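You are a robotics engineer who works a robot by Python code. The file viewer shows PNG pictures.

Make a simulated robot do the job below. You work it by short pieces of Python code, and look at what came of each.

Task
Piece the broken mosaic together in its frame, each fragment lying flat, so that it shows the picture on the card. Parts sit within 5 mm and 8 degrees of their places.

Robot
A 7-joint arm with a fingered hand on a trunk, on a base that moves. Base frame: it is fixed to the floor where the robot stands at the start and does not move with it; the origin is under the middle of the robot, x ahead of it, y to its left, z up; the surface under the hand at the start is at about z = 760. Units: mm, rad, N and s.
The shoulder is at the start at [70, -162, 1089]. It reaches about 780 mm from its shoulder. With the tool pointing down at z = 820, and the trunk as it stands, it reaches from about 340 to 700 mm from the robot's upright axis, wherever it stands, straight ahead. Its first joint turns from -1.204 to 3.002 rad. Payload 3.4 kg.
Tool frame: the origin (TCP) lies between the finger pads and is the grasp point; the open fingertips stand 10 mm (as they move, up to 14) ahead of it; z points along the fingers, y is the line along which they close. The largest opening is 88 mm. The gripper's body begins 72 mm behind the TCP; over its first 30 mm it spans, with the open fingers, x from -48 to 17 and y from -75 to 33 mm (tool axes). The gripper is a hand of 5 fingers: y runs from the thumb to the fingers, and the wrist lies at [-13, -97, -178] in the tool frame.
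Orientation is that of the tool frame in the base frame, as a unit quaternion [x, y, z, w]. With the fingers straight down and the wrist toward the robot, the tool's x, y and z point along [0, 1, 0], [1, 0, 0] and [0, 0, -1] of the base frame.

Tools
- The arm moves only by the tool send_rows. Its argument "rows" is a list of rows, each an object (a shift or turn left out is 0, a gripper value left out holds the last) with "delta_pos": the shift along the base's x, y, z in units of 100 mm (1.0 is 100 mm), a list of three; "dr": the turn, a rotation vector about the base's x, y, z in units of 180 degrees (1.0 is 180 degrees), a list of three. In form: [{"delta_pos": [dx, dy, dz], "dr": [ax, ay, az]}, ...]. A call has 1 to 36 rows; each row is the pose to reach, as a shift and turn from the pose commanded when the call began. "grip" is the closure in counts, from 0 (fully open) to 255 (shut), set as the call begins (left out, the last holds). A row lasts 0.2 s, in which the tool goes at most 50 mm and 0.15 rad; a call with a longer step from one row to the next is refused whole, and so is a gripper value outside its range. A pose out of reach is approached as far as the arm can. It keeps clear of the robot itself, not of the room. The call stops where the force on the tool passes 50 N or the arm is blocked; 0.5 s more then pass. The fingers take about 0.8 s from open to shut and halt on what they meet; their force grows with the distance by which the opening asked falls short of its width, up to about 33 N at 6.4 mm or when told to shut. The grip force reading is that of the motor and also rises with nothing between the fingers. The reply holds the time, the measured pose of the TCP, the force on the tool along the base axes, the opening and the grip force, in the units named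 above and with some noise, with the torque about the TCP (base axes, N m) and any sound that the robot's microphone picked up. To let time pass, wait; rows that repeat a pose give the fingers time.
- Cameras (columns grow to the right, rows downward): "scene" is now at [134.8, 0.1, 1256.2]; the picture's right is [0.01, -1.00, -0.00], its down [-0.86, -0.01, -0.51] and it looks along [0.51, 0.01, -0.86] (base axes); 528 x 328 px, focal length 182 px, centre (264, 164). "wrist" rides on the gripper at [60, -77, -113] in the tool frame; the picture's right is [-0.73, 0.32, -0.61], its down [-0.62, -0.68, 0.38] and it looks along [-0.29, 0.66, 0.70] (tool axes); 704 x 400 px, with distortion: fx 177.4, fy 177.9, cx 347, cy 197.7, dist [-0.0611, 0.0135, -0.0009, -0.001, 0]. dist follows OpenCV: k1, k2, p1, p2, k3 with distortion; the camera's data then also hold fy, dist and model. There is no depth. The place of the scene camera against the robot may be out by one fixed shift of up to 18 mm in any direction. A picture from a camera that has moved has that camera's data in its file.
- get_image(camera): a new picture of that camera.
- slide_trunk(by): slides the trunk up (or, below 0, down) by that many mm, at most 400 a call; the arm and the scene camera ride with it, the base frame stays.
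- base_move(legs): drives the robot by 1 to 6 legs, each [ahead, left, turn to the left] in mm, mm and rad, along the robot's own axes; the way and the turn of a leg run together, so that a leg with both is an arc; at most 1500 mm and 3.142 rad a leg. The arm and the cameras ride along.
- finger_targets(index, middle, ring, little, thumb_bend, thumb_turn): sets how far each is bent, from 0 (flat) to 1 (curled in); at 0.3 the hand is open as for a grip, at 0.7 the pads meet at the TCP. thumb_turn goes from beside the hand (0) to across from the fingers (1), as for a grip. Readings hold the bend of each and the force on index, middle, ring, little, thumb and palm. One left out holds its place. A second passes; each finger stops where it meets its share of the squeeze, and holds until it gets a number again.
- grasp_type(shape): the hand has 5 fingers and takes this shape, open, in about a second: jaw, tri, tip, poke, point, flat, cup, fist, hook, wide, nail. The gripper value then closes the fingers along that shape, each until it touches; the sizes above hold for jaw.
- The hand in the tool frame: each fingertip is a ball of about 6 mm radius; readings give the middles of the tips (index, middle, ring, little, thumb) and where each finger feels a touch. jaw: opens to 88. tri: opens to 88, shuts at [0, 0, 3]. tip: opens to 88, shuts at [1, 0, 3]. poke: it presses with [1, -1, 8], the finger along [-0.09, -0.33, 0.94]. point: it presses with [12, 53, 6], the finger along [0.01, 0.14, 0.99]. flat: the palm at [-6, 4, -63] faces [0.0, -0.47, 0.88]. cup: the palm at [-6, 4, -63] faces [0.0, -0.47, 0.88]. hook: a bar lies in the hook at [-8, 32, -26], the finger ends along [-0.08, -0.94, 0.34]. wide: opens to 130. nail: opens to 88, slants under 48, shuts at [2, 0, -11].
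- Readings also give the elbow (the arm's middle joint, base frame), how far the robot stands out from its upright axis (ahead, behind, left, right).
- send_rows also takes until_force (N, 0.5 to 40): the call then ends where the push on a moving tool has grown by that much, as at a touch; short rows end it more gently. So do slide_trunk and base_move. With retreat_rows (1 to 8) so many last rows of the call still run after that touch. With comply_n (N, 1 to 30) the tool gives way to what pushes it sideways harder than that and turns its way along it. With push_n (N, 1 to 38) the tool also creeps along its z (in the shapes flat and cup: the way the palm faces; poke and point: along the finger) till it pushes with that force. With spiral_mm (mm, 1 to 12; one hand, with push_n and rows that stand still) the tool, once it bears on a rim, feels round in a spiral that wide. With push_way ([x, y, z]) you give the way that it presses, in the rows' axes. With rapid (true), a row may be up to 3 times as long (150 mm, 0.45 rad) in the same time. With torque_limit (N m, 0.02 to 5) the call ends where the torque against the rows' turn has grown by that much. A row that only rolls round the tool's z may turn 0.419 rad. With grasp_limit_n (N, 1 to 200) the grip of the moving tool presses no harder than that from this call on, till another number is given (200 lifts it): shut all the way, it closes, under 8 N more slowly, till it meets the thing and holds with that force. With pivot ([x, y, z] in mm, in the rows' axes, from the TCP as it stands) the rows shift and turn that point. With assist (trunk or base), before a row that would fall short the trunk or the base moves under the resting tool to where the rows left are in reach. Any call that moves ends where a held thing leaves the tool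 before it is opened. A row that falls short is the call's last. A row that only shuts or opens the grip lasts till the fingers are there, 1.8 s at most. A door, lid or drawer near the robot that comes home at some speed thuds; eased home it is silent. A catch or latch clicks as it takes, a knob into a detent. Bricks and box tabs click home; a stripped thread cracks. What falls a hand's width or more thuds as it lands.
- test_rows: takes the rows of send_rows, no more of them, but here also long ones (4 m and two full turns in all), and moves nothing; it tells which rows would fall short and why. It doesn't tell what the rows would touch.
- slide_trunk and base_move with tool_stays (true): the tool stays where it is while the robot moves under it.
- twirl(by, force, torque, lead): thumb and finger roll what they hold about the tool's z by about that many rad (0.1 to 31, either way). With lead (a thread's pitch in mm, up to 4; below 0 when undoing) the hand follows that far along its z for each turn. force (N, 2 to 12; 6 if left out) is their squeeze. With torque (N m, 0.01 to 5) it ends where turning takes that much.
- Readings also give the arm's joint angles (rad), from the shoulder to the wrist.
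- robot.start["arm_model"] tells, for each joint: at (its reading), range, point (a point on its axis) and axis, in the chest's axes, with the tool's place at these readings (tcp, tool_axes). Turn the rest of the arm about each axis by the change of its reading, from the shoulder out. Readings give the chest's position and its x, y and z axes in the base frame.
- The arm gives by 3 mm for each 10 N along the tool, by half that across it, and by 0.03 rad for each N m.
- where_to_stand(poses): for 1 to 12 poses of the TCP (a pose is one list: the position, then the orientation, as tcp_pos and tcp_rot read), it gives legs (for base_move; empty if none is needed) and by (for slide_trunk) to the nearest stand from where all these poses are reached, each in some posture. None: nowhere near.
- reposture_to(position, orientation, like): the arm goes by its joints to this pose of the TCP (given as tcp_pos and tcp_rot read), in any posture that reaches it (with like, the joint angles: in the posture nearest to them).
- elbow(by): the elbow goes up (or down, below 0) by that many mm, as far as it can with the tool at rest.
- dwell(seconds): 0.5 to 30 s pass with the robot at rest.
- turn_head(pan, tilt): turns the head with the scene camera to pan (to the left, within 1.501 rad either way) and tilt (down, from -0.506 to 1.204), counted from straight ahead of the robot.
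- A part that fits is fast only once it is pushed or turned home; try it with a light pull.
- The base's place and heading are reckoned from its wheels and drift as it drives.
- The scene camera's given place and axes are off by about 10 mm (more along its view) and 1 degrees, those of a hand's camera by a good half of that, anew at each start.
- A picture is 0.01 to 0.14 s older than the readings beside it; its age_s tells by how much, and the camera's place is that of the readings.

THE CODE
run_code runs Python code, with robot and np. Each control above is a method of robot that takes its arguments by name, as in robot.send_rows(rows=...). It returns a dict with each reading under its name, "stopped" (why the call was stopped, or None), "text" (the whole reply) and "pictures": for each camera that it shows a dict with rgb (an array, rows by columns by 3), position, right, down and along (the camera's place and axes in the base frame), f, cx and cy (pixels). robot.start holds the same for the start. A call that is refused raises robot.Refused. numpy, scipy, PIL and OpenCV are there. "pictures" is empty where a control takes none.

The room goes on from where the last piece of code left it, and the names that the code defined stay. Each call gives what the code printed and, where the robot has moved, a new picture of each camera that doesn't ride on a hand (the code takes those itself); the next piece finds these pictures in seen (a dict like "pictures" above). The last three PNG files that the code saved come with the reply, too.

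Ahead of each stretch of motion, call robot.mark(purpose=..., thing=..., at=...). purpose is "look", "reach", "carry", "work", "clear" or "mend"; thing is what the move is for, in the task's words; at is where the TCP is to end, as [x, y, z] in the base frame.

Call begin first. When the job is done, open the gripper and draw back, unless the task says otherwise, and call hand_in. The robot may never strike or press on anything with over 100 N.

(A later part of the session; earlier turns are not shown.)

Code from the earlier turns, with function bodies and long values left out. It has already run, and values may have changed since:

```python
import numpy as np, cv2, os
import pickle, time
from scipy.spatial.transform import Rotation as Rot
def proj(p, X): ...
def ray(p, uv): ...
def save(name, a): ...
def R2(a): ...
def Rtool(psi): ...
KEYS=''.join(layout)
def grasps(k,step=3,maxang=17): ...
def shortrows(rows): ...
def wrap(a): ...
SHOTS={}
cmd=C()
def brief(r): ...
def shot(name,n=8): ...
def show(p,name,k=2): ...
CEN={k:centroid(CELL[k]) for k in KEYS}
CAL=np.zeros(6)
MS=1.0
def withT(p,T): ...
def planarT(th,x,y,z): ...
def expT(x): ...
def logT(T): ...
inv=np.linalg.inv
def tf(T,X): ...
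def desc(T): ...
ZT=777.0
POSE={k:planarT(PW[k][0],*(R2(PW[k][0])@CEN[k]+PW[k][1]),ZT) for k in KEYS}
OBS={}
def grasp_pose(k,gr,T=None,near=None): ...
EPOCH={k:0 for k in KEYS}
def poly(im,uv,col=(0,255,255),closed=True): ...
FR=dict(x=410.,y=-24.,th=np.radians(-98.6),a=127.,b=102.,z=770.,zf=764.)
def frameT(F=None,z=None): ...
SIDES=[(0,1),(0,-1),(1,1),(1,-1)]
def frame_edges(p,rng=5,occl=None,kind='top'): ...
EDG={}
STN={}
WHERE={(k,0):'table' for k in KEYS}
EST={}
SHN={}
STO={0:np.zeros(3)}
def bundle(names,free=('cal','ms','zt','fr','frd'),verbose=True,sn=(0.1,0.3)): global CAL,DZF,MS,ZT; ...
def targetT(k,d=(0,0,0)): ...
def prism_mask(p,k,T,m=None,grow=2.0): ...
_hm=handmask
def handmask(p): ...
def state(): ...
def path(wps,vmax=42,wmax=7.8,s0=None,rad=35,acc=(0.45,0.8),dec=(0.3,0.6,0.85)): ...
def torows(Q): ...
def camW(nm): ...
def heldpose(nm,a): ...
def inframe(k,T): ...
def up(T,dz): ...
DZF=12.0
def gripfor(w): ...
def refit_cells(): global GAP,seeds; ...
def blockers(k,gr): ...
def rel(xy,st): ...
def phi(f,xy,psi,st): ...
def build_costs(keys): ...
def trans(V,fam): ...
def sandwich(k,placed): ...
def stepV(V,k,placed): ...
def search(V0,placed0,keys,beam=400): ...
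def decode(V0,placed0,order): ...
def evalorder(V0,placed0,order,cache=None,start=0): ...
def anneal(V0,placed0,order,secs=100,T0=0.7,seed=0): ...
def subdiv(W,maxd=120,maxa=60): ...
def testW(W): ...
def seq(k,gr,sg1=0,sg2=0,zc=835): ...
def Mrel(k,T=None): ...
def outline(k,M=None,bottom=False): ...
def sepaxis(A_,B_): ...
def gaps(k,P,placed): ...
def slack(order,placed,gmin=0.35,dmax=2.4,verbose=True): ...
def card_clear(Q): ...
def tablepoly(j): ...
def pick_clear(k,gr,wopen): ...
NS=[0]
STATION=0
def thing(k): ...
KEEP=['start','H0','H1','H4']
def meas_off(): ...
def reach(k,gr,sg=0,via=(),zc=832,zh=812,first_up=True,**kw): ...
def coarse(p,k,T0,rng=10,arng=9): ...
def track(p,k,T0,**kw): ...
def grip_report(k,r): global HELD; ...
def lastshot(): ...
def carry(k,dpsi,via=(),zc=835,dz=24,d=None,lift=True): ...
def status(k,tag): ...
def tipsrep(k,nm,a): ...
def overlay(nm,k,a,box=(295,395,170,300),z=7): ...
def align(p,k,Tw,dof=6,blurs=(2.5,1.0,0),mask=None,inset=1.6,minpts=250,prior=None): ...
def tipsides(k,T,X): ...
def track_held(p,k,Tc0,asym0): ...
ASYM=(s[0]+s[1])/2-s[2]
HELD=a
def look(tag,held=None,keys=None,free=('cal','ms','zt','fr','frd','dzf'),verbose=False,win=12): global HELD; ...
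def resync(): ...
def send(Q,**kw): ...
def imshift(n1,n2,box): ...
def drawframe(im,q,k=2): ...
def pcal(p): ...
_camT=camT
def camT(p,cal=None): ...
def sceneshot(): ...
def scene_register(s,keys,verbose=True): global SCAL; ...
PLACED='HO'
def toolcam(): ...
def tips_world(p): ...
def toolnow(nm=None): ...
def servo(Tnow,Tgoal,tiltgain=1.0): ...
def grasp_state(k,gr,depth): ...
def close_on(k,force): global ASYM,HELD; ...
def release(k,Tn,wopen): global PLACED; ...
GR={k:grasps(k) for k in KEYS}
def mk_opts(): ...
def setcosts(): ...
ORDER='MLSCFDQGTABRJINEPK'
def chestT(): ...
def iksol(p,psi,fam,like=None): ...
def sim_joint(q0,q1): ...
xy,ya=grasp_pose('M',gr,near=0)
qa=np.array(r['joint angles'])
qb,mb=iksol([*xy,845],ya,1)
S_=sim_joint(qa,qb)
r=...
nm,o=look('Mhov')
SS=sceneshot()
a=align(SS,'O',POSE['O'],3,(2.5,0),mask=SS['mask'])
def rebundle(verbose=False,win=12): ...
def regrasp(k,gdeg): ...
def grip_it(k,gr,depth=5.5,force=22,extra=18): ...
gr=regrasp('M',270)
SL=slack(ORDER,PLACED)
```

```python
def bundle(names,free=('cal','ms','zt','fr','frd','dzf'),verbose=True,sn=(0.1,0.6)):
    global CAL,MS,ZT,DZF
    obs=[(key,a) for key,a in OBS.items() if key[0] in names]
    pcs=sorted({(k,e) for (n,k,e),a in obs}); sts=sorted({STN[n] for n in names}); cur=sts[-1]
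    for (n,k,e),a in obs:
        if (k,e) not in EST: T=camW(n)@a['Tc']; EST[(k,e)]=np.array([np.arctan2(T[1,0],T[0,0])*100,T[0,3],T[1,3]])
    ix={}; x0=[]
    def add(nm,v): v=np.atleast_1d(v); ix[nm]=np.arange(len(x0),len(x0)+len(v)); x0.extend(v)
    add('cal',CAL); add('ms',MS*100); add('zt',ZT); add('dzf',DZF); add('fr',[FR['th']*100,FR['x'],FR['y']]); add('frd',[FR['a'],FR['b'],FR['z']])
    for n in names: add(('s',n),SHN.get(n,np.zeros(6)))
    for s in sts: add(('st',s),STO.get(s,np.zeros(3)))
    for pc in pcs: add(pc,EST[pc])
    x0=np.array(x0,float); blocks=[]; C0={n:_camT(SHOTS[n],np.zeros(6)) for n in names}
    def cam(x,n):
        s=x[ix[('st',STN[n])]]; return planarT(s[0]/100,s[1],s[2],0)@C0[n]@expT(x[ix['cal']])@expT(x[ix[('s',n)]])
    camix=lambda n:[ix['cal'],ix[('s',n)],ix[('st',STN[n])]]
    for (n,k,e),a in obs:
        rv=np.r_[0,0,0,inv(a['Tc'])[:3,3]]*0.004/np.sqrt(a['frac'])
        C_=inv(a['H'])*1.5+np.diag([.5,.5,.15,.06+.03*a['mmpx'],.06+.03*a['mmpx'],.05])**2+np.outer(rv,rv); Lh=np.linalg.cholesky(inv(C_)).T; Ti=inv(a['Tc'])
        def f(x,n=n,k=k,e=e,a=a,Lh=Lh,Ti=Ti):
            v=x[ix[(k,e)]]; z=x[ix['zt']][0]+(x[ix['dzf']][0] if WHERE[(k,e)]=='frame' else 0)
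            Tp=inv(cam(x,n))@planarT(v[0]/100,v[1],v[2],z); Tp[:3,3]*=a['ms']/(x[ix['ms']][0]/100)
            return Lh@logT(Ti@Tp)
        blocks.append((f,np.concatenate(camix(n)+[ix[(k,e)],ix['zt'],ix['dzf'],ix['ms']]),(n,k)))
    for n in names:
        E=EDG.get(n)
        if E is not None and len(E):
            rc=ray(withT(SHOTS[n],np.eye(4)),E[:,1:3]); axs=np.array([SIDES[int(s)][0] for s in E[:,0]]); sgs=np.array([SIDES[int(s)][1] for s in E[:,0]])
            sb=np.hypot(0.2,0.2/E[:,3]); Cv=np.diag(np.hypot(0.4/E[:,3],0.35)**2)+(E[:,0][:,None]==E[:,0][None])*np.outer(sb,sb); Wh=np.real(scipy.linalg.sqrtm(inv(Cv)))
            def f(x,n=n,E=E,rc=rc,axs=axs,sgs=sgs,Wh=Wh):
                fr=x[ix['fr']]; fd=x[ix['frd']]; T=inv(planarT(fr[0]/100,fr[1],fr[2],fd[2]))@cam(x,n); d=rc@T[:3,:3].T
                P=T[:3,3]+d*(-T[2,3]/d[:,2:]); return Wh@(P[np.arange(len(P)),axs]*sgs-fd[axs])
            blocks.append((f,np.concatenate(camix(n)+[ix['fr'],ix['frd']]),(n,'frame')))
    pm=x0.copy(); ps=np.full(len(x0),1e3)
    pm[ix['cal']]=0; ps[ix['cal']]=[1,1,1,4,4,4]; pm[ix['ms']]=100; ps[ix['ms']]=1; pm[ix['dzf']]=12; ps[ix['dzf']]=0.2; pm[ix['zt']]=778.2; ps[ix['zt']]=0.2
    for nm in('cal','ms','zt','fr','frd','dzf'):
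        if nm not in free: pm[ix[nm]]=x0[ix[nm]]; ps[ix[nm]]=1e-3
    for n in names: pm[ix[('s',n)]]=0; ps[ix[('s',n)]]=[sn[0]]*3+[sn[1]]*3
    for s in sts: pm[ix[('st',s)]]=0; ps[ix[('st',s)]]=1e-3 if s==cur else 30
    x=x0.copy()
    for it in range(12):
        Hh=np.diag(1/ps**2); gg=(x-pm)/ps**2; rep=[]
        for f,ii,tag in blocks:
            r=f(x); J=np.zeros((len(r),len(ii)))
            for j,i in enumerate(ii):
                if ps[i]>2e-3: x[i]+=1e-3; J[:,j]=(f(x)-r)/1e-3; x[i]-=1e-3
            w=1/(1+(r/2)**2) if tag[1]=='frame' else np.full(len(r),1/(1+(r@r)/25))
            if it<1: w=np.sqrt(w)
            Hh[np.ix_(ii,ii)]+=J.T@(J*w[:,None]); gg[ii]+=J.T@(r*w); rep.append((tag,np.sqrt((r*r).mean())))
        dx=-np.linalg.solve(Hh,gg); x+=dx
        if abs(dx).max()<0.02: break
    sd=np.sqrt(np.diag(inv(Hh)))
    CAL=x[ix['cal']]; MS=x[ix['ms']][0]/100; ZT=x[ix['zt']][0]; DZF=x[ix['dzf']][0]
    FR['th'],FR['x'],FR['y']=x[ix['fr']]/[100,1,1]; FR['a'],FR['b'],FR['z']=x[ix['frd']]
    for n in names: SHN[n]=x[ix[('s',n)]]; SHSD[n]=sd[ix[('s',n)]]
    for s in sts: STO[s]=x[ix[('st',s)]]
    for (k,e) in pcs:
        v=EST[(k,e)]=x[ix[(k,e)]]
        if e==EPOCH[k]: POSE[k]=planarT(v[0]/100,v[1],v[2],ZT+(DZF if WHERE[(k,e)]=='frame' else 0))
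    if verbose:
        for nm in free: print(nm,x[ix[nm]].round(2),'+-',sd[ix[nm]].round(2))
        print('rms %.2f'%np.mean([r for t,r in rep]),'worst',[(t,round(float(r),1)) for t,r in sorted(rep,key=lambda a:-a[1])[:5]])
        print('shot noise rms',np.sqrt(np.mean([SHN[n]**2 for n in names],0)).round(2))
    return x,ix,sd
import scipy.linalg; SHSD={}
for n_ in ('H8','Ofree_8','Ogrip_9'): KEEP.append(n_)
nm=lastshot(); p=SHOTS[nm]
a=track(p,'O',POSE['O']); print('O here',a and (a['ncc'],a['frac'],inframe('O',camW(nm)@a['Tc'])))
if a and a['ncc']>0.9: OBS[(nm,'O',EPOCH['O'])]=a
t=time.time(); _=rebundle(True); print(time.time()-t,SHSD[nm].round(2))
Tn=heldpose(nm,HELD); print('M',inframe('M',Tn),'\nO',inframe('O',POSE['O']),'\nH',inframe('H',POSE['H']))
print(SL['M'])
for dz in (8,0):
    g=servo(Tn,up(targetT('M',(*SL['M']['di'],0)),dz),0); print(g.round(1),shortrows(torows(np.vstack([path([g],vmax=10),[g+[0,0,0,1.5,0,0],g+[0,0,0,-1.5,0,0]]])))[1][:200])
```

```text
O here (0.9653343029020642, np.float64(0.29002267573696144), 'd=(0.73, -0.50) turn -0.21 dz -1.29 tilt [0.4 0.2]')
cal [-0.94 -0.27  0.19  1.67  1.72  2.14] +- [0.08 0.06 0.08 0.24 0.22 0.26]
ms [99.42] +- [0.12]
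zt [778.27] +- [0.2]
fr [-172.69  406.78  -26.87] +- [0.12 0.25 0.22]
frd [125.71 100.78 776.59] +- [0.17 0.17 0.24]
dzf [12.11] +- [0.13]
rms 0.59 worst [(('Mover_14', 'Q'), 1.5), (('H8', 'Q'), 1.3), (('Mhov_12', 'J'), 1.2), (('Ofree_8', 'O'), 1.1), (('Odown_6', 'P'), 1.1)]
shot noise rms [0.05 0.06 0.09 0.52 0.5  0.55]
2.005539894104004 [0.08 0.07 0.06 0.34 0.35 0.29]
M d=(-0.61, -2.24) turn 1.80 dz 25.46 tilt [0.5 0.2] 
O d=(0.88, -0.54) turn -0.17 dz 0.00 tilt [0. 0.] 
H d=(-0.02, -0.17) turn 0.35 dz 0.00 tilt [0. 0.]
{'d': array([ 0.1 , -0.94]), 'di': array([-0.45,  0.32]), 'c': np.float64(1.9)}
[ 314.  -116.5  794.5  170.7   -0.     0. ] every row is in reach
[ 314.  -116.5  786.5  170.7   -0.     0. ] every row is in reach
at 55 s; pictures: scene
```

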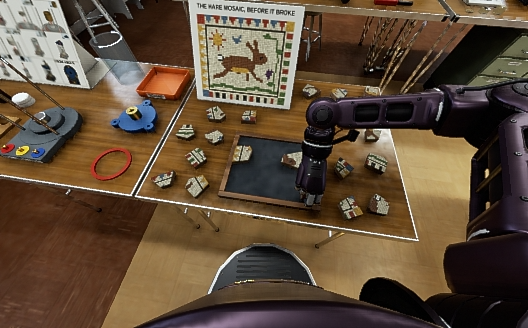

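```python
def look(tag,held=None,keys=None,verbose=False):
    global HELD
    NS[0]+=1; nm='%s_%d'%(tag,NS[0]); p=shot(nm); STN[nm]=STATION; ex=np.zeros((400,704),np.uint8); a=None
    if held:
        a=track_held(p,held,HELD['Tc'],ASYM); s,d=tipsides(held,a['T'],tips_world(p))
        print('held ncc %.2f moved'%a['ncc'],logT(inv(HELD['Tc'])@a['Tc']).round(2),'tips side',s.round(1),'depth',d.round(1)); HELD=a; prism_mask(p,held,a['T'],ex)
    p['extra']=ex; mk=handmask(p); o={}; bad=[]
    for k in (KEYS if keys is None else keys):
        if k==held or np.linalg.norm(POSE[k][:3,3]-p['position'])>380: continue
        m2=mk
        if k not in PLACED:
            m2=mk.copy()
            for j in PLACED: prism_mask(p,j,POSE[j],m2,1.0)
        a=track(p,k,POSE[k],mask=m2)
        if a and a['frac']>(0.22 if a['mmpx']<1.1 else 0.45):
            if a['ncc']>0.9 and np.linalg.norm(a['T'][:2,2])<0.1: OBS[(nm,k,EPOCH[k])]=a; o[k]=a
            else: bad.append('%s(%.2f,f%.2f)'%(k,a['ncc'],a['frac']))
    ex2=ex.copy()
    for j in PLACED: prism_mask(p,j,POSE[j],ex2,1.0)
    p['extra']=ex2; EDG[nm]=frame_edges(p,3); p['extra']=ex
    old={k:POSE[k].copy() for k in o}; rebundle(verbose)
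    mv=['%s %s'%(k,logT(inv(POSE[k])@heldpose(nm,a))[[2,3,4,5]].round(1)) for k,a in o.items() if k in PLACED and (lambda e:abs(e[2])>1.5 or np.linalg.norm(e[3:])>1.3)(logT(inv(POSE[k])@heldpose(nm,a)))]
    print('   ',nm,'seen',''.join(o),('rej '+' '.join(bad)) if bad else '','edges',len(EDG[nm]),'corr',SHN[nm][3:].round(2),'sd',SHSD[nm][3:].round(2),('DIFFERS '+str(mv)) if mv else '')
    return nm,o
def lower(k,Tn,d,dz,tilt=0,guard=4,turn=0,pre=None):
    g=servo(Tn,up(targetT(k,(*d,turn)),dz),tilt); W=[g]
    if pre is not None: h=g.copy(); h[2]+=pre-dz; W=[h,g]
    Q=path(W,vmax=9,rad=2,acc=(0.6,),dec=(0.6,)); s,t=shortrows(torows(Q)); assert not s,t
    return send(Q,until_force=guard) if guard else send(Q)
r=lower('M',Tn,SL['M']['di'],2.0,pre=12); Tn=status('M','low')
save('r.png',overlay(lastshot(),'M',HELD))
```

```text
t56.4 stop: None tcp [ 313.  -114.6  790.4] yaw 170.67 tilt [-0.15  0.17] | cmd [ 314.  -116.5  788.5] 170.66 | F [-0.8, -0.4, 0.5] w 30.9 gf 22.4 q [ 1.58  0.69 -2.04  1.97  2.07 -1.29 -1.91]
held ncc 0.98 moved [ 0.59 -0.03 -0.07  0.27  0.37  0.54] tips side [3.8 4.5 1.9] depth [7.1 5.9 4.8]
    Mlow_15 seen STQ  edges 19 corr [0.94 0.06 0.1 ] sd [0.3  0.31 0.27] 
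M d=(-0.21, 0.72) turn 0.12 dz 2.00 tilt [0.7 0. ] gaps(bottom) {'rim_r': 2.06, 'rim_b': 2.25}
at 56 s; pictures: scene, r.png
```

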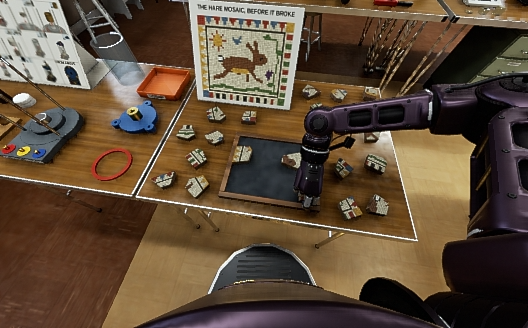

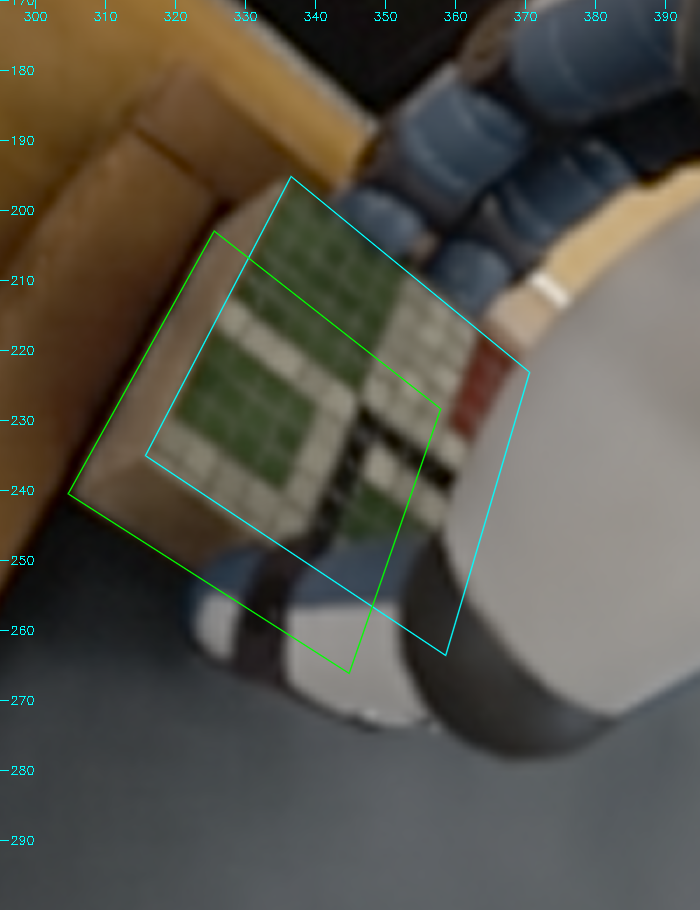

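```python
SL=slack(ORDER,PLACED)
def setdown(k,Tn,d,turn=0,press=0.4,tilt=0):
    g=servo(Tn,up(targetT(k,(*d,turn)),-press),tilt); h=g.copy(); h[2]=min(state()[2],g[2]+press+1.2)
    Q=np.array([h,g,g]); s,t=shortrows(torows(Q)); assert not s,t
    r=send(Q); print('mean force',r.get('mean force')); return targetT(k,(*d,turn))
Tg=setdown('M',Tn,SL['M']['d']); nm=release('M',Tg,gr['w']+11)
save('r.png',overlay(nm,'M',OBS[(nm,'M',EPOCH['M'])]))
```

```text
M(0.2,-0.8)c1.9 L(0.6,0.1)c0.7 S(1.3,0.4)c1.1 C(0.0,-1.2)c1.9 F(0.3,0.7)c1.9 D(0.2,-0.0)c1.9 Q(-1.2,-1.2)c1.1 G(-1.3,-1.7)c1.3 T(-0.3,0.1)c1.4 A(-0.0,-0.0)c1.4 B(-0.4,-0.0)c1.2 R(0.7,-1.2)c1.9 J(-0.0,-0.0)c1.2 I(0.1,0.0)c1.2 N(-0.0,-1.2)c1.0 E(-0.0,-0.0)c1.2 P(-0.9,-0.0)c1.4 K(-0.0,-0.0)c1.3 viol 0.00
t57.1 stop: None tcp [ 312.4 -115.7  788.9] yaw 170.67 tilt [-0.22  0.26] | cmd [ 312.4 -116.7  786.1] 170.54 | F [1.2, 0.1, 3.9] w 30.8 gf 22.0 q [ 1.63  0.68 -2.1   1.98  2.09 -1.25 -1.93]
mean force None
t59.7 stop: None tcp [ 312.  -115.9  788.9] yaw 170.76 tilt [-0.31  0.19] | cmd [ 312.4 -116.7  786.1] 170.54 | F [-4.0, 0.9, 3.7] w 52.3 gf 0.1 q [ 1.62  0.67 -2.1   1.97  2.1  -1.25 -1.93]
    Mfree_16 seen STQM  edges 21 corr [-0.81 -0.78  0.08] sd [0.27 0.29 0.25] 
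M free fit d=(0.52, 1.01) turn -2.19 dz 0.20 tilt [-0.2 -0.2] | flat d=(0.42, 0.87) turn -2.20 dz 0.00 tilt [0. 0.] gaps {'rim_r': 0.49, 'rim_b': 1.67}
at 60 s; pictures: scene, r.png
```

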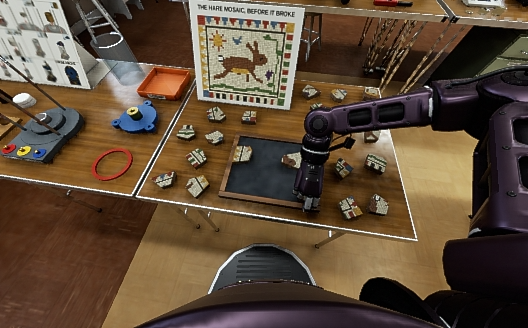

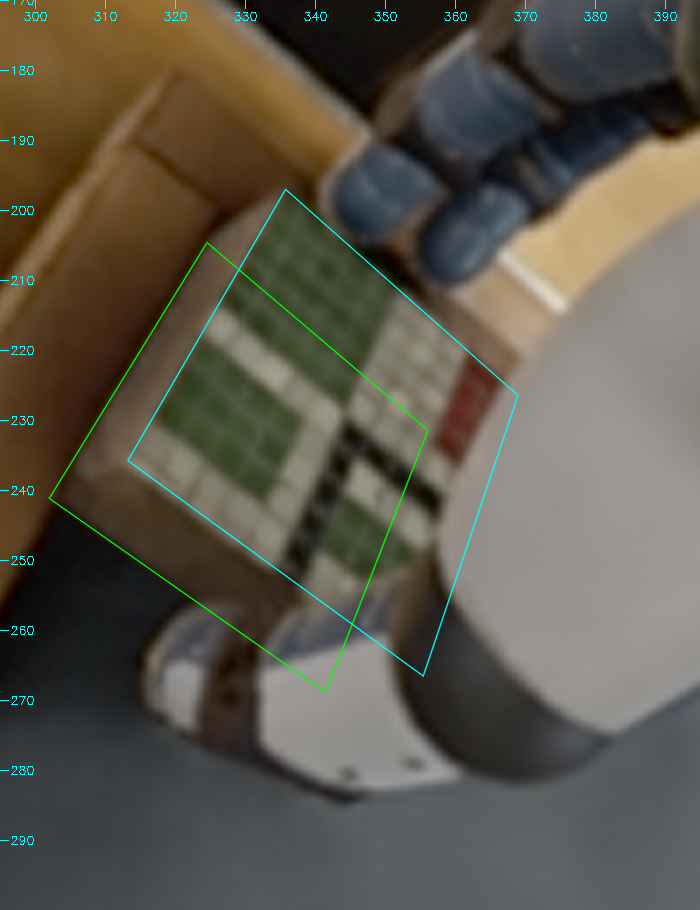

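```python
p=SHOTS[nm]; s,d=tipsides('M',camT(p)@inv(camW(nm))@POSE['M'],tips_world(p)); print(s,d,cmd.last['finger forces'],cmd.last.get('touch'))
Xt=tf(inv(frameT(z=ZT+DZF))@toolnow(),np.array(cmd.last['fingertips'])[[0,1,4]]); print(Xt.round(1),CEN['M']*MS)
ev=frameT()[:3,1]; dist=s[2]-4.0+0.87+1.6
g0=state(); g0[2]+=3.2
Q=[g0]+[g0+np.r_[-ev*x,0,0,0] for x in (dist*0.35,dist*0.6,dist*0.8,dist,dist+0.8)]
robot.mark(purpose='mend',thing=thing('M'),at=[float(v) for v in Q[-1][:3]])
r=send(np.array(Q[:2])); r=send(np.array(Q[2:]),until_force=3); print(r['finger forces'])
def recheck(k,tag='nudged',guess=None):
    EPOCH[k]+=1; WHERE[(k,EPOCH[k])]='frame'
    if guess is not None: POSE[k]=guess
    nm,o=look(k+tag); KEEP.append(nm)
    print(k,'free fit',inframe(k,heldpose(nm,o[k])) if k in o else None,'| flat',inframe(k,POSE[k]),'gaps',gaps(k,outline(k,Mrel(k)),PLACED)); return nm
nm=recheck('M',guess=targetT('M',(0.4,-0.8,-0.8)))
```

```text
[13.91 18.52  8.69] [4.79 4.14 3.47] [0.0, 4.7, 0.1, 0.1, 0.0, 0.1] [None, [-4.3, 34.7, 10.4], None, None, None]
[[ 110.6 -112.2   -4.8]
 [  96.  -116.2   -4.1]
 [ 102.9  -49.2   -3.5]] [103.06 -79.27]
t60.6 stop: None tcp [ 312.  -116.3  789.8] yaw 170.67 tilt [-0.15  0.17] | cmd [ 310.  -116.3  789.3] 170.54 | F [0.1, 0.2, 0.2] w 50.2 gf 0.0 q [ 1.63  0.68 -2.1   1.98  2.09 -1.25 -1.92]
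t61.9 stop: None tcp [ 306.8 -116.7  789.8] yaw 170.67 tilt [-0.15  0.17] | cmd [ 304.6 -115.5  789.3] 170.54 | F [0.4, -0.5, 0.6] w 50.6 gf 0.1 q [ 1.63  0.68 -2.1   2.01  2.08 -1.24 -1.9 ]
[0.0, 0.0, 0.0, 0.0, 0.7, 0.0]
    Mnudged_17 seen STM  edges 24 corr [-0.28  0.15 -0.05] sd [0.27 0.28 0.25] 
M free fit d=(0.42, -0.86) turn -2.39 dz 0.08 tilt [ 0.1 -0.4] | flat d=(0.38, -0.91) turn -2.32 dz 0.00 tilt [0. 0.] gaps {'rim_r': 0.47, 'rim_b': -0.17}
at 62 s; pictures: scene
```

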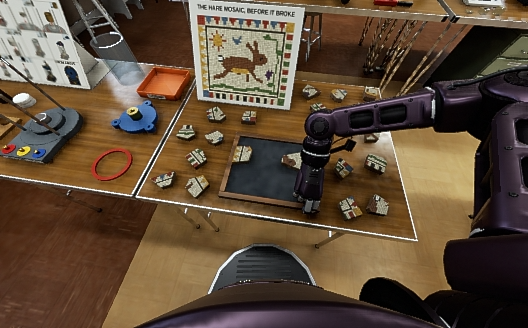

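```python
g0=state(); r=send(np.array([g0+np.r_[-ev*x,0,0,0] for x in (0.8,1.5)])); print(r['finger forces'])
nm=recheck('M',guess=targetT('M',(0.4,-1.4,-0.8))); print('O',inframe('O',POSE['O']))
```

```text
t63.5 stop: None tcp [ 303.2 -115.3  789. ] yaw 170.67 tilt [-0.06  0.25] | cmd [ 303.1 -115.2  789.3] 170.54 | F [1.5, 0.4, -0.2] w 55.0 gf 0.0 q [ 1.63  0.68 -2.1   2.02  2.08 -1.23 -1.9 ]
[0.1, 0.1, 0.0, 0.1, 2.1, 0.1]
    Mnudged_18 seen STM  edges 25 corr [0.17 0.46 0.4 ] sd [0.26 0.27 0.24] 
M free fit d=(-0.32, -2.06) turn -0.04 dz -0.44 tilt [0.2 0. ] | flat d=(-0.09, -1.79) turn -0.02 dz 0.00 tilt [0. 0.] gaps {'rim_r': 1.76, 'rim_b': -0.19}
O d=(0.91, -0.55) turn -0.15 dz 0.00 tilt [0. 0.]
at 64 s; pictures: scene
```

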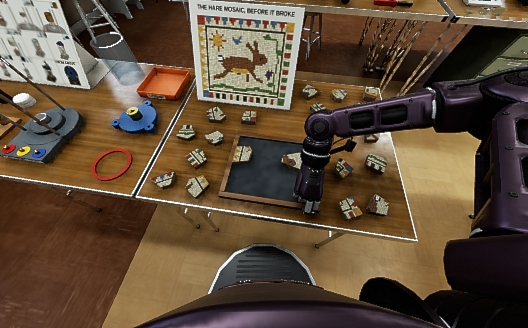

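```python
ORDER=ORDER.replace('M',''); SL=slack(ORDER,PLACED)
def reach(k,gr,sg=0,via=(),zc=834,zh=814,first=None,first_up=True,near=None,**kw):
    xy,a=grasp_pose(k,gr,near=near); a+=360*sg; off=(toolnow()[:3,3]-cmd.p)*0.7
    W=([] if first is None else [first])+([(*(cmd.p[:2] if first is None else first[:2]),zc,cmd.psi)] if first_up else [])+list(via)+[(*(xy-off[:2]),zc,a),(*(xy-off[:2]),zh,a)]
    Q=path(W,rad=28); g=np.r_[xy-off[:2],776,a,0,0]; s,t=shortrows(torows(np.vstack([Q,[g]])[-36:])); cc=card_clear(np.vstack([Q,[g]]))
    print('rows',len(Q),'card clearance %.0f'%cc,t)
    if s or cc<10 or len(Q)>36: raise RuntimeError('path not ok')
    robot.mark(purpose='reach',thing=thing(k),at=[float(xy[0]),float(xy[1]),777.])
    send(Q,**kw); nm,o=look(k+'hov'); KEEP.append(nm); assert k in o,'not seen'; return nm,o
gr=regrasp('L',87); print(gr)
nm,o=reach('L',gr,near=25,first=(*(cmd.p[:2]+ev[:2]*2),cmd.p[2]+5,cmd.psi))
n2=grip_it('L',gr); show(SHOTS[n2],'w.png')
```

```text
L(0.5,0.1)c0.7 S(1.3,0.5)c1.1 C(-0.3,-1.1)c1.9 F(0.3,0.7)c1.9 D(0.1,0.0)c1.9 Q(-0.7,-1.3)c1.0 G(-1.3,-1.5)c1.1 T(-0.3,0.1)c1.3 A(-0.0,-0.0)c1.4 B(-0.4,-0.0)c1.2 R(0.3,-1.3)c1.9 J(-0.0,-0.0)c1.2 I(-0.1,0.0)c1.2 N(0.1,-1.3)c1.0 E(-0.0,-0.0)c1.3 P(-1.0,-0.0)c1.4 K(-0.0,-0.0)c1.3 viol 0.00
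{'g': np.float64(1.5184364492350666), 'o': np.float64(0.0), 'an': np.float64(3.0406009018772813), 'cost': np.float64(3.0406009018772813), 'w': np.float64(55.674650259278465), 'm': array([102.86,  23.8 ]), 'bl': frozenset({'S', 'E'})}
rows 22 card clearance 63 every row is in reach
t68.9 stop: None tcp [ 653.2 -205.8  814.4] yaw 25.99 tilt [0.28 0.23] | cmd [ 653.2 -206.6  814. ] 26.05 | F [-0.4, 1.5, 0.2] w 51.5 gf 0.1 q [ 1.66  0.61 -2.17  1.09  2.02 -0.48 -0.16]
    Lhov_19 seen BJLKN  edges 0 corr [-0.36 -0.24  0.44] sd [0.26 0.3  0.24] 
descend by [  0.8  -1.5 -39.2   0.    0.    0. ] finger clearance (22.8, 'I')
t70.2 stop: None tcp [ 654.3 -207.8  775.6] yaw 25.99 tilt [0.28 0.23] | cmd [ 654.  -208.1  774.8] 26.09 | F [-0.4, -1.1, 0.0] w 74.6 gf 0.0 q [ 1.54  0.59 -2.11  1.    2.03 -0.45 -0.23]
t72.3 stop: None tcp [ 654.3 -207.9  775.6] yaw 25.99 tilt [0.28 0.23] | cmd [ 654.  -208.1  774.8] 26.09 | F [-0.5, -0.5, 1.3] w 44.8 gf 21.4 q [ 1.54  0.59 -2.11  1.    2.03 -0.45 -0.23]
    Lgrip_20 seen LN rej K(0.81,f0.85) edges 0 corr [ 0.25 -0.47  0.52] sd [0.34 0.44 0.38] 
fingers [10.8, 10.4, 0.1, 0.1, 21.4, 0.0] in tool th 176.20 xyz [ 0.4  -0.91 -2.3 ] tilt [0.2 0.3] side [3.9 4.6 4.2] depth [6.1 4.8 5.6] pushed [ 1.38 -0.42 -1.84] free fit diff [-0.11 -0.02 -0.02 -0.21 -0.25  0.38]
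at 72 s; pictures: scene, w.png
```

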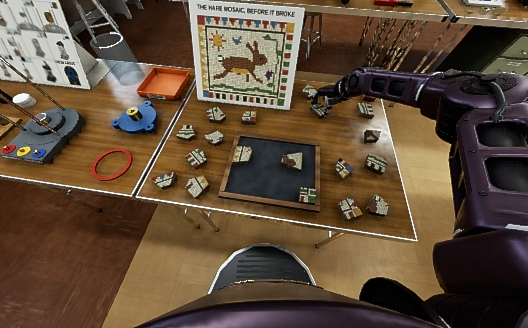

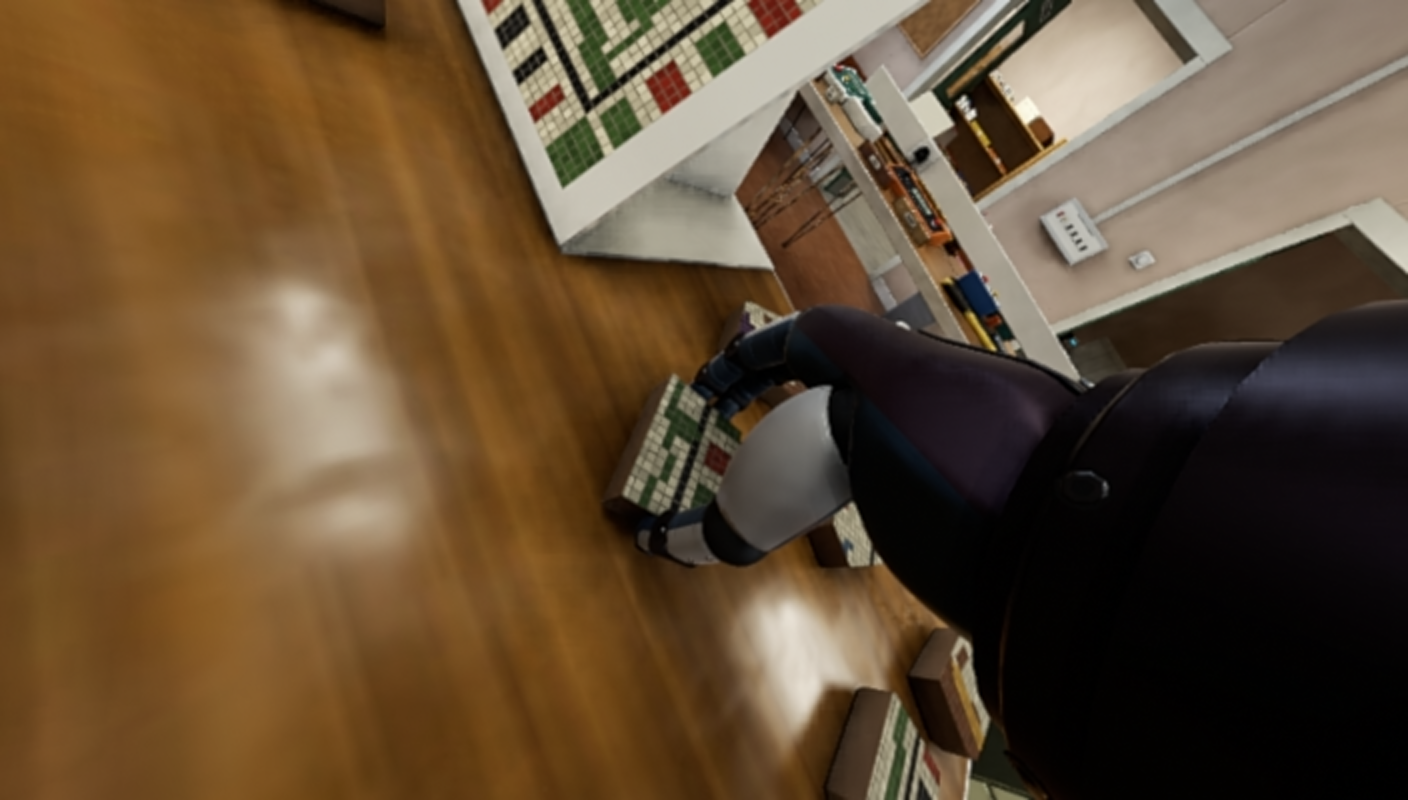

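```python
nm=lastshot(); Tn=heldpose(nm,HELD); g=servo(Tn,up(targetT('L',(*SL['L']['di'],0)),0),0); print(g)
robot.mark(purpose='carry',thing=thing('L'),at=[float(v) for v in g[:3]])
Q=path([(*cmd.p[:2],838,cmd.psi),(g[0]+50,g[1]-160,838,g[3])],rad=28); print(shortrows(torows(np.vstack([Q,[np.r_[g[0]+50,g[1]-160,786,g[3],0,0]]]))))
r=send(Q)
robot.mark(purpose='look',thing='floor beside the base',at=[float(v) for v in cmd.p])
r=robot.turn_head(pan=1.45,tilt=1.2); s=robot.get_image(camera='scene')['pictures']['scene']
im=np.ascontiguousarray(cv2.resize(s['rgb'],None,fx=2.5,fy=2.5,interpolation=cv2.INTER_CUBIC))
for (bx,by),col in(((-50,160),(0,255,255)),((45,240),(0,255,0))):
    an=np.linspace(0,2*np.pi,80); X=np.c_[bx+261*np.cos(an),by+261*np.sin(an),0*an]; poly(im,proj(s,X)*2.5,col)
save('s.png',im)
```

```text
[ 416.91 -133.97  786.93  -12.72   -0.     -0.  ]
([], 'every row is in reach')
t75.2 stop: None tcp [ 465.4 -293.   837.6] yaw -12.59 tilt [0.18 0.14] | cmd [ 466.9 -294.   838. ] -12.72 | F [0.3, 0.8, -0.6] w 44.5 gf 21.9 q [ 1.8   1.27 -2.12  2.12  0.78 -1.02  1.36]
at 77 s; pictures: scene, s.png
```

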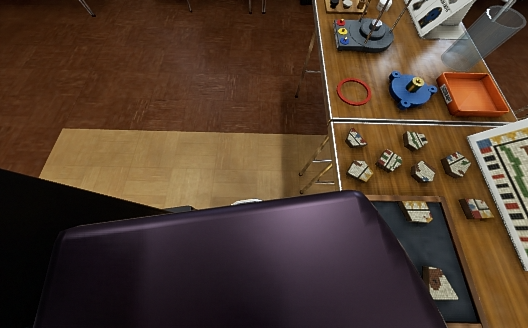

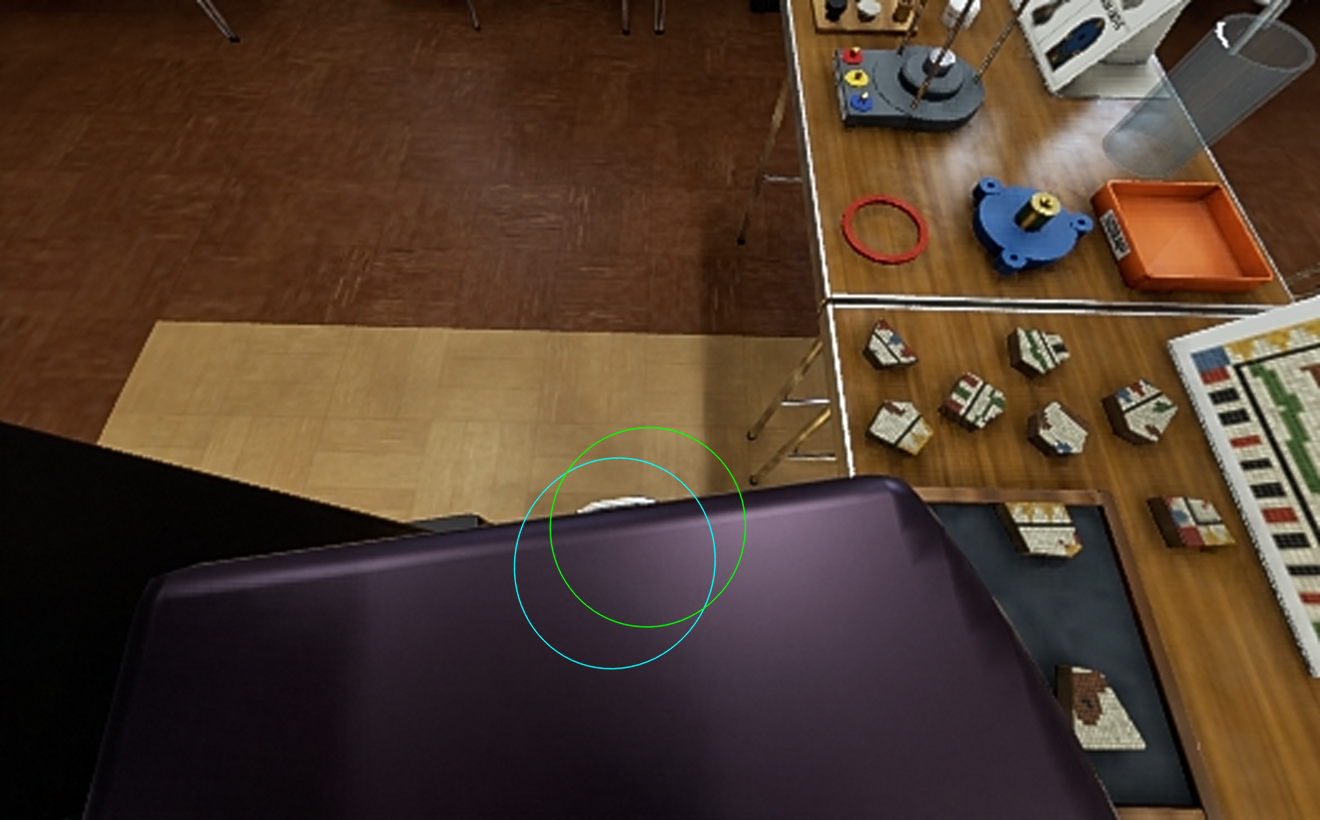

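```python
r=robot.turn_head(pan=-0.3,tilt=1.04)
def drive(bx,by,thdeg):
    global STATION
    x,y,h=cmd.last['robot x, y, heading']; dth=np.radians(thdeg)-h; d=R2(-h)@(np.array([bx,by])-[x,y])
    if abs(dth)>0.02:
        V=np.array([[np.sin(dth),-(1-np.cos(dth))],[1-np.cos(dth),np.sin(dth)]])/dth; d=np.linalg.solve(V,d)
    else: dth=0.
    r=robot.base_move(legs=[[float(d[0]),float(d[1]),float(dth)]]); cmd.last=r; resync(); brief(r); print(r['robot x, y, heading'],r['stands out'])
    STATION+=1; STO[STATION]=np.zeros(3); return r
robot.mark(purpose='carry',thing=thing('L'),at=[float(v) for v in g[:3]])
r=drive(-50,160,0); print(r['text'][-300:])
Tn=status('L','over'); KEEP.append(lastshot()); show(SHOTS[lastshot()],'w.png'); print(STO,FR)
for k in PLACED: print(k,inframe(k,POSE[k]))
```

```text
t81.1 stop: None tcp [ 418.  -135.9  839.2] yaw -12.59 tilt [0.18 0.14] | cmd [ 418.  -135.9  839.2] -12.59 | F [-0.1, 0.9, -1.3] w 45.0 gf 22.0 q [ 1.8   1.27 -2.12  2.12  0.78 -1.02  1.36]
[-51.7, 158.0, -0.004] [522.0, 261.0, 261.0, 522.0]
294.0, 1100.1]
trunk travel left (down, up): [-575.0, 365.0]
robot x, y, heading: [-51.7, 158.0, -0.004]
stands out: [522.0, 261.0, 261.0, 522.0]
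chest position: [-48.0, 155.0, 1088.7]
chest axes: [[1.0, -0.0003, -0.0003], [0.0003, 1.0, 0.0017], [0.0003, -0.0017, 1.0]]
head pan, tilt: [-0.298, 1.04]
held ncc 0.99 moved [ 0.18 -1.34 -2.4  -0.04 -0.27 -0.03] tips side [3.9 4.6 2.7] depth [5.1 5.5 6. ]
    Lover_21 seen BHOQRM  edges 35 corr [ 0.09 -0.06 -0.11] sd [0.49 0.56 0.45] 
L d=(0.77, 0.33) turn -1.22 dz 50.55 tilt [-0.7  0.1] gaps(bottom) {'O': 0.46, 'rim_r': 0.08}
{0: array([ 0.15,  1.04, -2.87]), 1: array([0., 0., 0.])} {'x': np.float64(407.9822066531718), 'y': np.float64(-29.14940435439438), 'th': np.float64(-1.7259716837677561), 'a': np.float64(125.59711215446676), 'b': np.float64(100.74181265209911), 'z': np.float64(776.6003516974966), 'zf': 770.0}
H d=(0.15, -0.01) turn 0.58 dz 0.00 tilt [0. 0.]
O d=(0.84, -0.58) turn -0.12 dz 0.00 tilt [0. 0.]
M d=(-0.08, -1.83) turn -0.09 dz 0.00 tilt [0. 0.]
at 81 s; pictures: scene, w.png
```

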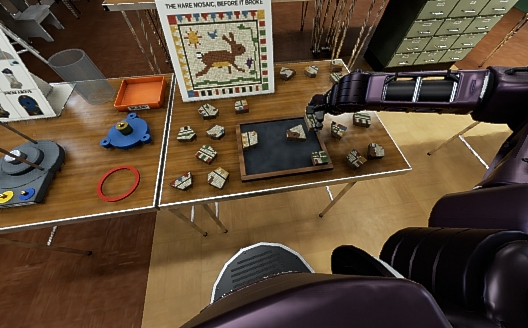

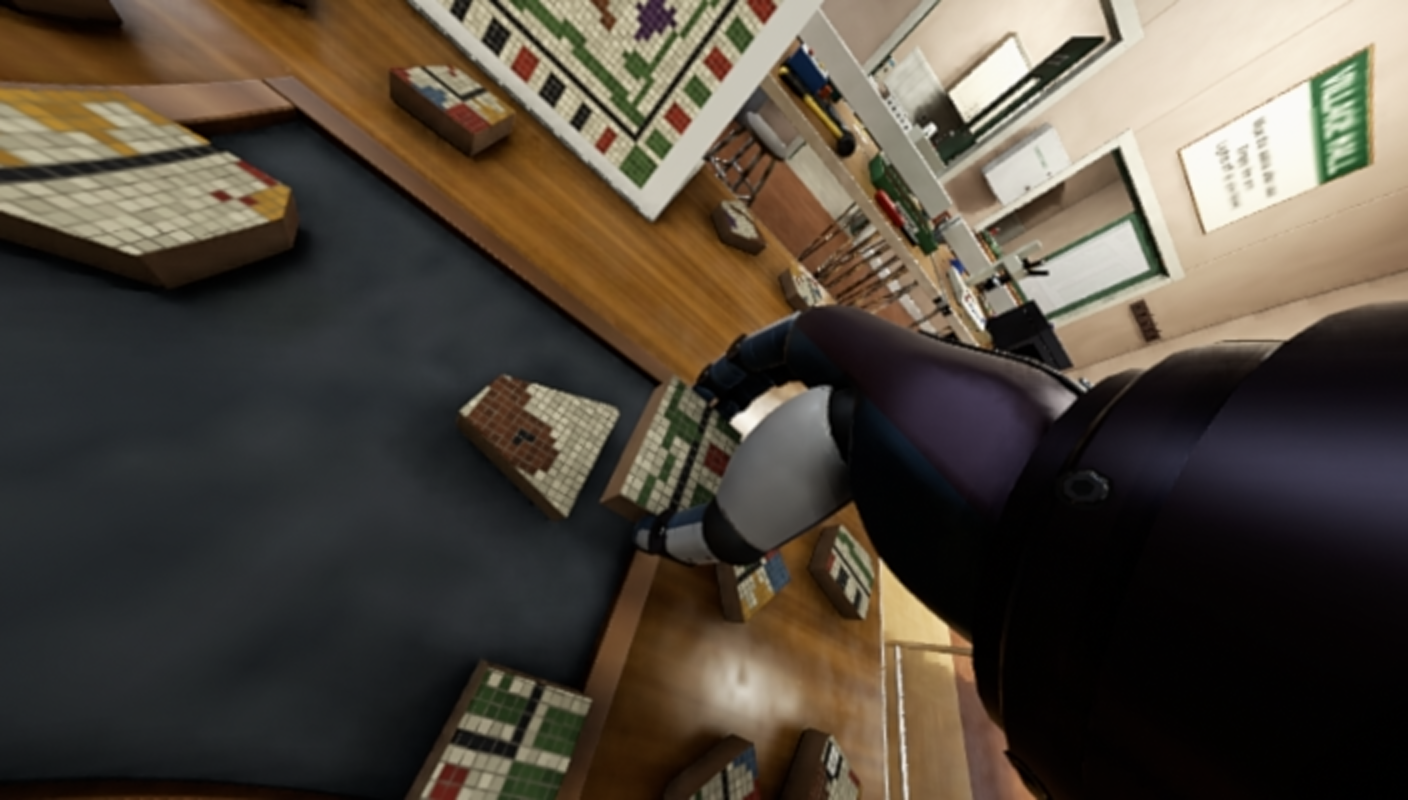

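```python
SL=slack(ORDER,PLACED)
def lower(k,Tn,d,dz,tilt=0,guard=4,turn=0,pre=None):
    g=servo(Tn,up(targetT(k,(*d,turn)),dz),tilt); W=[g]
    if pre is not None: h=g.copy(); h[2]+=pre-dz; W=[h,g]
    Q=path(W,vmax=10,rad=2,acc=(0.6,),dec=(0.6,)); s,t=shortrows(torows(Q)); assert not s,t
    return send(Q,until_force=guard) if guard else send(Q)
r=lower('L',Tn,(1.6,0.1),8,tilt=0.7,pre=26); Tn=status('L','low')
save('r.png',overlay(lastshot(),'L',HELD,box=(265,395,165,300)))
```

```text
L(0.4,0.1)c0.8 S(1.3,0.4)c1.2 C(-0.2,-0.9)c1.9 F(0.3,0.8)c1.9 D(0.1,-0.0)c1.9 Q(-0.6,-1.2)c1.0 G(-1.3,-1.5)c1.1 T(-0.1,0.2)c1.3 A(-0.0,-0.0)c1.4 B(-0.2,-0.0)c1.1 R(0.3,-1.2)c1.9 J(-0.0,-0.0)c1.1 I(-0.1,0.0)c1.2 N(-0.0,-1.2)c1.0 E(-0.0,-0.0)c1.3 P(-1.0,-0.0)c1.4 K(-0.0,-0.0)c1.2 viol 0.00
t83.2 stop: None tcp [ 415.6 -136.3  795.2] yaw -11.61 tilt [0.32 0.7 ] | cmd [ 417.7 -136.6  796.6] -11.37 | F [0.2, 0.4, -1.9] w 44.5 gf 21.8 q [ 1.67  1.25 -2.13  2.07  0.65 -0.92  1.44]
held ncc 0.99 moved [-0.3   0.13  2.    0.39 -0.02  0.1 ] tips side [4.1 5.  3.9] depth [5.1 4.9 5.5]
    Llow_22 seen BHOQM  edges 30 corr [-0.05 -0.01  0.64] sd [0.36 0.4  0.33] DIFFERS ['H [-0.6 -1.2  0.7 -1. ]']
L d=(1.32, -0.43) turn 0.92 dz 8.11 tilt [-0.   0.3] gaps(bottom) {'O': 0.72, 'rim_r': -0.13}
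at 83 s; pictures: scene, r.png
```

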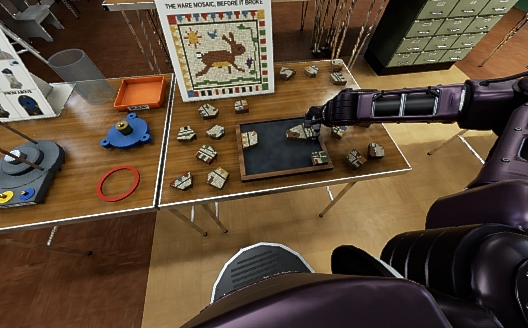

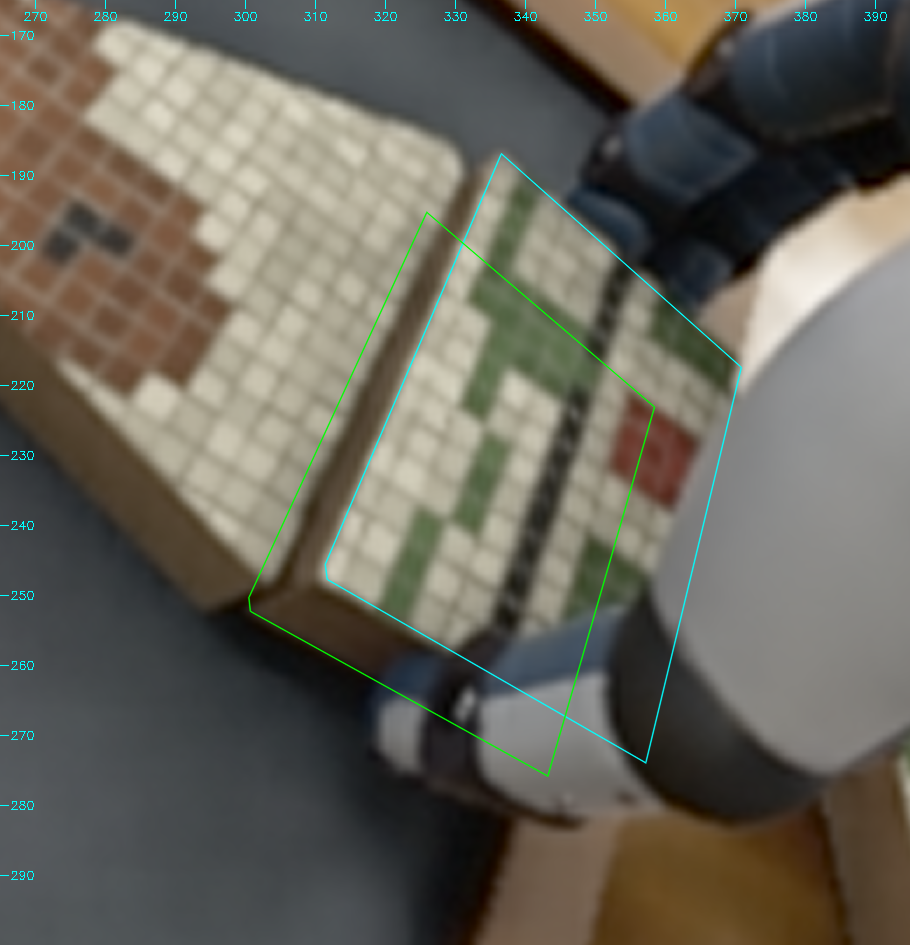

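```python
for a_,b_ in (('Lgrip_20','Lover_21'),('Lover_21','Llow_22')):
    print(a_,b_,[imshift(a_,b_,bx) for bx in ((334,346,198,214),(319,337,232,250),(346,358,218,240))])
for n_ in ('Lgrip_20','Lover_21','Llow_22'):
    p=SHOTS[n_]; print(n_,np.array(p['read']['fingertips'])[[0,1,4]].tolist())
    for T0 in (HELD['Tc'],OBS[('Lgrip_20','L',1)]['Tc']):
        a=align(p,'L',camT(p)@T0,6,(1,0,0),mask=_hm(p)); print('   %.3f'%a['ncc'],desc(toolcam()@a['Tc']))
print('O',inframe('O',POSE['O']),[inframe('O',heldpose(n_,OBS[(n_,'O',EPOCH['O'])])) for n_ in ('Lover_21','Llow_22')])
```

```text
Lgrip_20 Lover_21 [(0.99, array([0.18, 0.37], dtype=float32)), (0.98, array([-0.59, -0.29], dtype=float32)), (0.99, array([-0.1 ,  0.37], dtype=float32))]
Lover_21 Llow_22 [(0.99, array([0.05, 0.3 ], dtype=float32)), (0.99, array([0.82, 0.76], dtype=float32)), (0.99, array([0.43, 0.19], dtype=float32))]
Lgrip_20 [[8.3, 30.1, 4.0], [-7.0, 30.2, 2.6], [-0.5, -33.5, 3.1]]
   0.985 th 176.23 xyz [ 0.63 -1.26 -2.74] tilt [0.2 0.4]
   0.985 th 176.23 xyz [ 0.63 -1.27 -2.75] tilt [0.2 0.4]
Lover_21 [[7.4, 30.0, 3.0], [-7.6, 29.8, 3.2], [0.2, -32.3, 3.6]]
   0.986 th 177.62 xyz [ 0.53 -1.39 -2.49] tilt [0.8 0.3]
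   0.986 th 177.62 xyz [ 0.53 -1.39 -2.49] tilt [0.8 0.3]
Llow_22 [[7.4, 30.0, 3.0], [-6.7, 30.4, 2.6], [-0.8, -33.5, 2.9]]
   0.986 th 176.43 xyz [ 0.1  -1.32 -2.51] tilt [0.8 0.4]
   0.986 th 176.43 xyz [ 0.11 -1.33 -2.51] tilt [0.8 0.4]
O d=(0.86, -0.58) turn -0.14 dz 0.00 tilt [0. 0.] ['d=(0.86, -0.60) turn -0.12 dz 0.06 tilt [-0.3 -0.2]', 'd=(0.83, -0.69) turn -0.17 dz 0.17 tilt [-0.2 -0.1]']
at 83 s; pictures: none, as the robot has not moved
```

```python
print(gaps('L',outline('L',Mrel('L',targetT('L',(0.2,0.1,0)))),PLACED))
r=lower('L',Tn,(0.2,0.1),0.3,pre=7,guard=3); Tn=status('L','down'); print(r['finger forces'])
```

```text
{'O': 0.08, 'rim_r': 1.45}
t84.2 stop: None tcp [ 418.2 -135.7  787.7] yaw -12.02 tilt [0.34 0.86] | cmd [ 418.4 -135.6  788.8] -12.3 | F [-0.2, 0.7, -0.6] w 44.5 gf 21.7 q [ 1.65  1.23 -2.13  2.06  0.63 -0.92  1.47]
held ncc 0.99 moved [ 0.05 -0.02 -0.28 -0.27 -0.46  0.25] tips side [4.6 5.6 3.4] depth [5.3 5.1 5.7]
    Ldown_23 seen BHOQM  edges 30 corr [ 0.55 -0.16 -1.17] sd [0.3  0.33 0.27] DIFFERS ['H [-1.3 -2.1  1.3 -1.7]']
L d=(0.74, 0.35) turn 0.26 dz 0.50 tilt [-0.   0.2] gaps(bottom) {'O': 0.51, 'rim_r': 0.78}
[10.4, 10.1, 0.0, 0.2, 20.3, 0.1]
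at 84 s; pictures: scene
```

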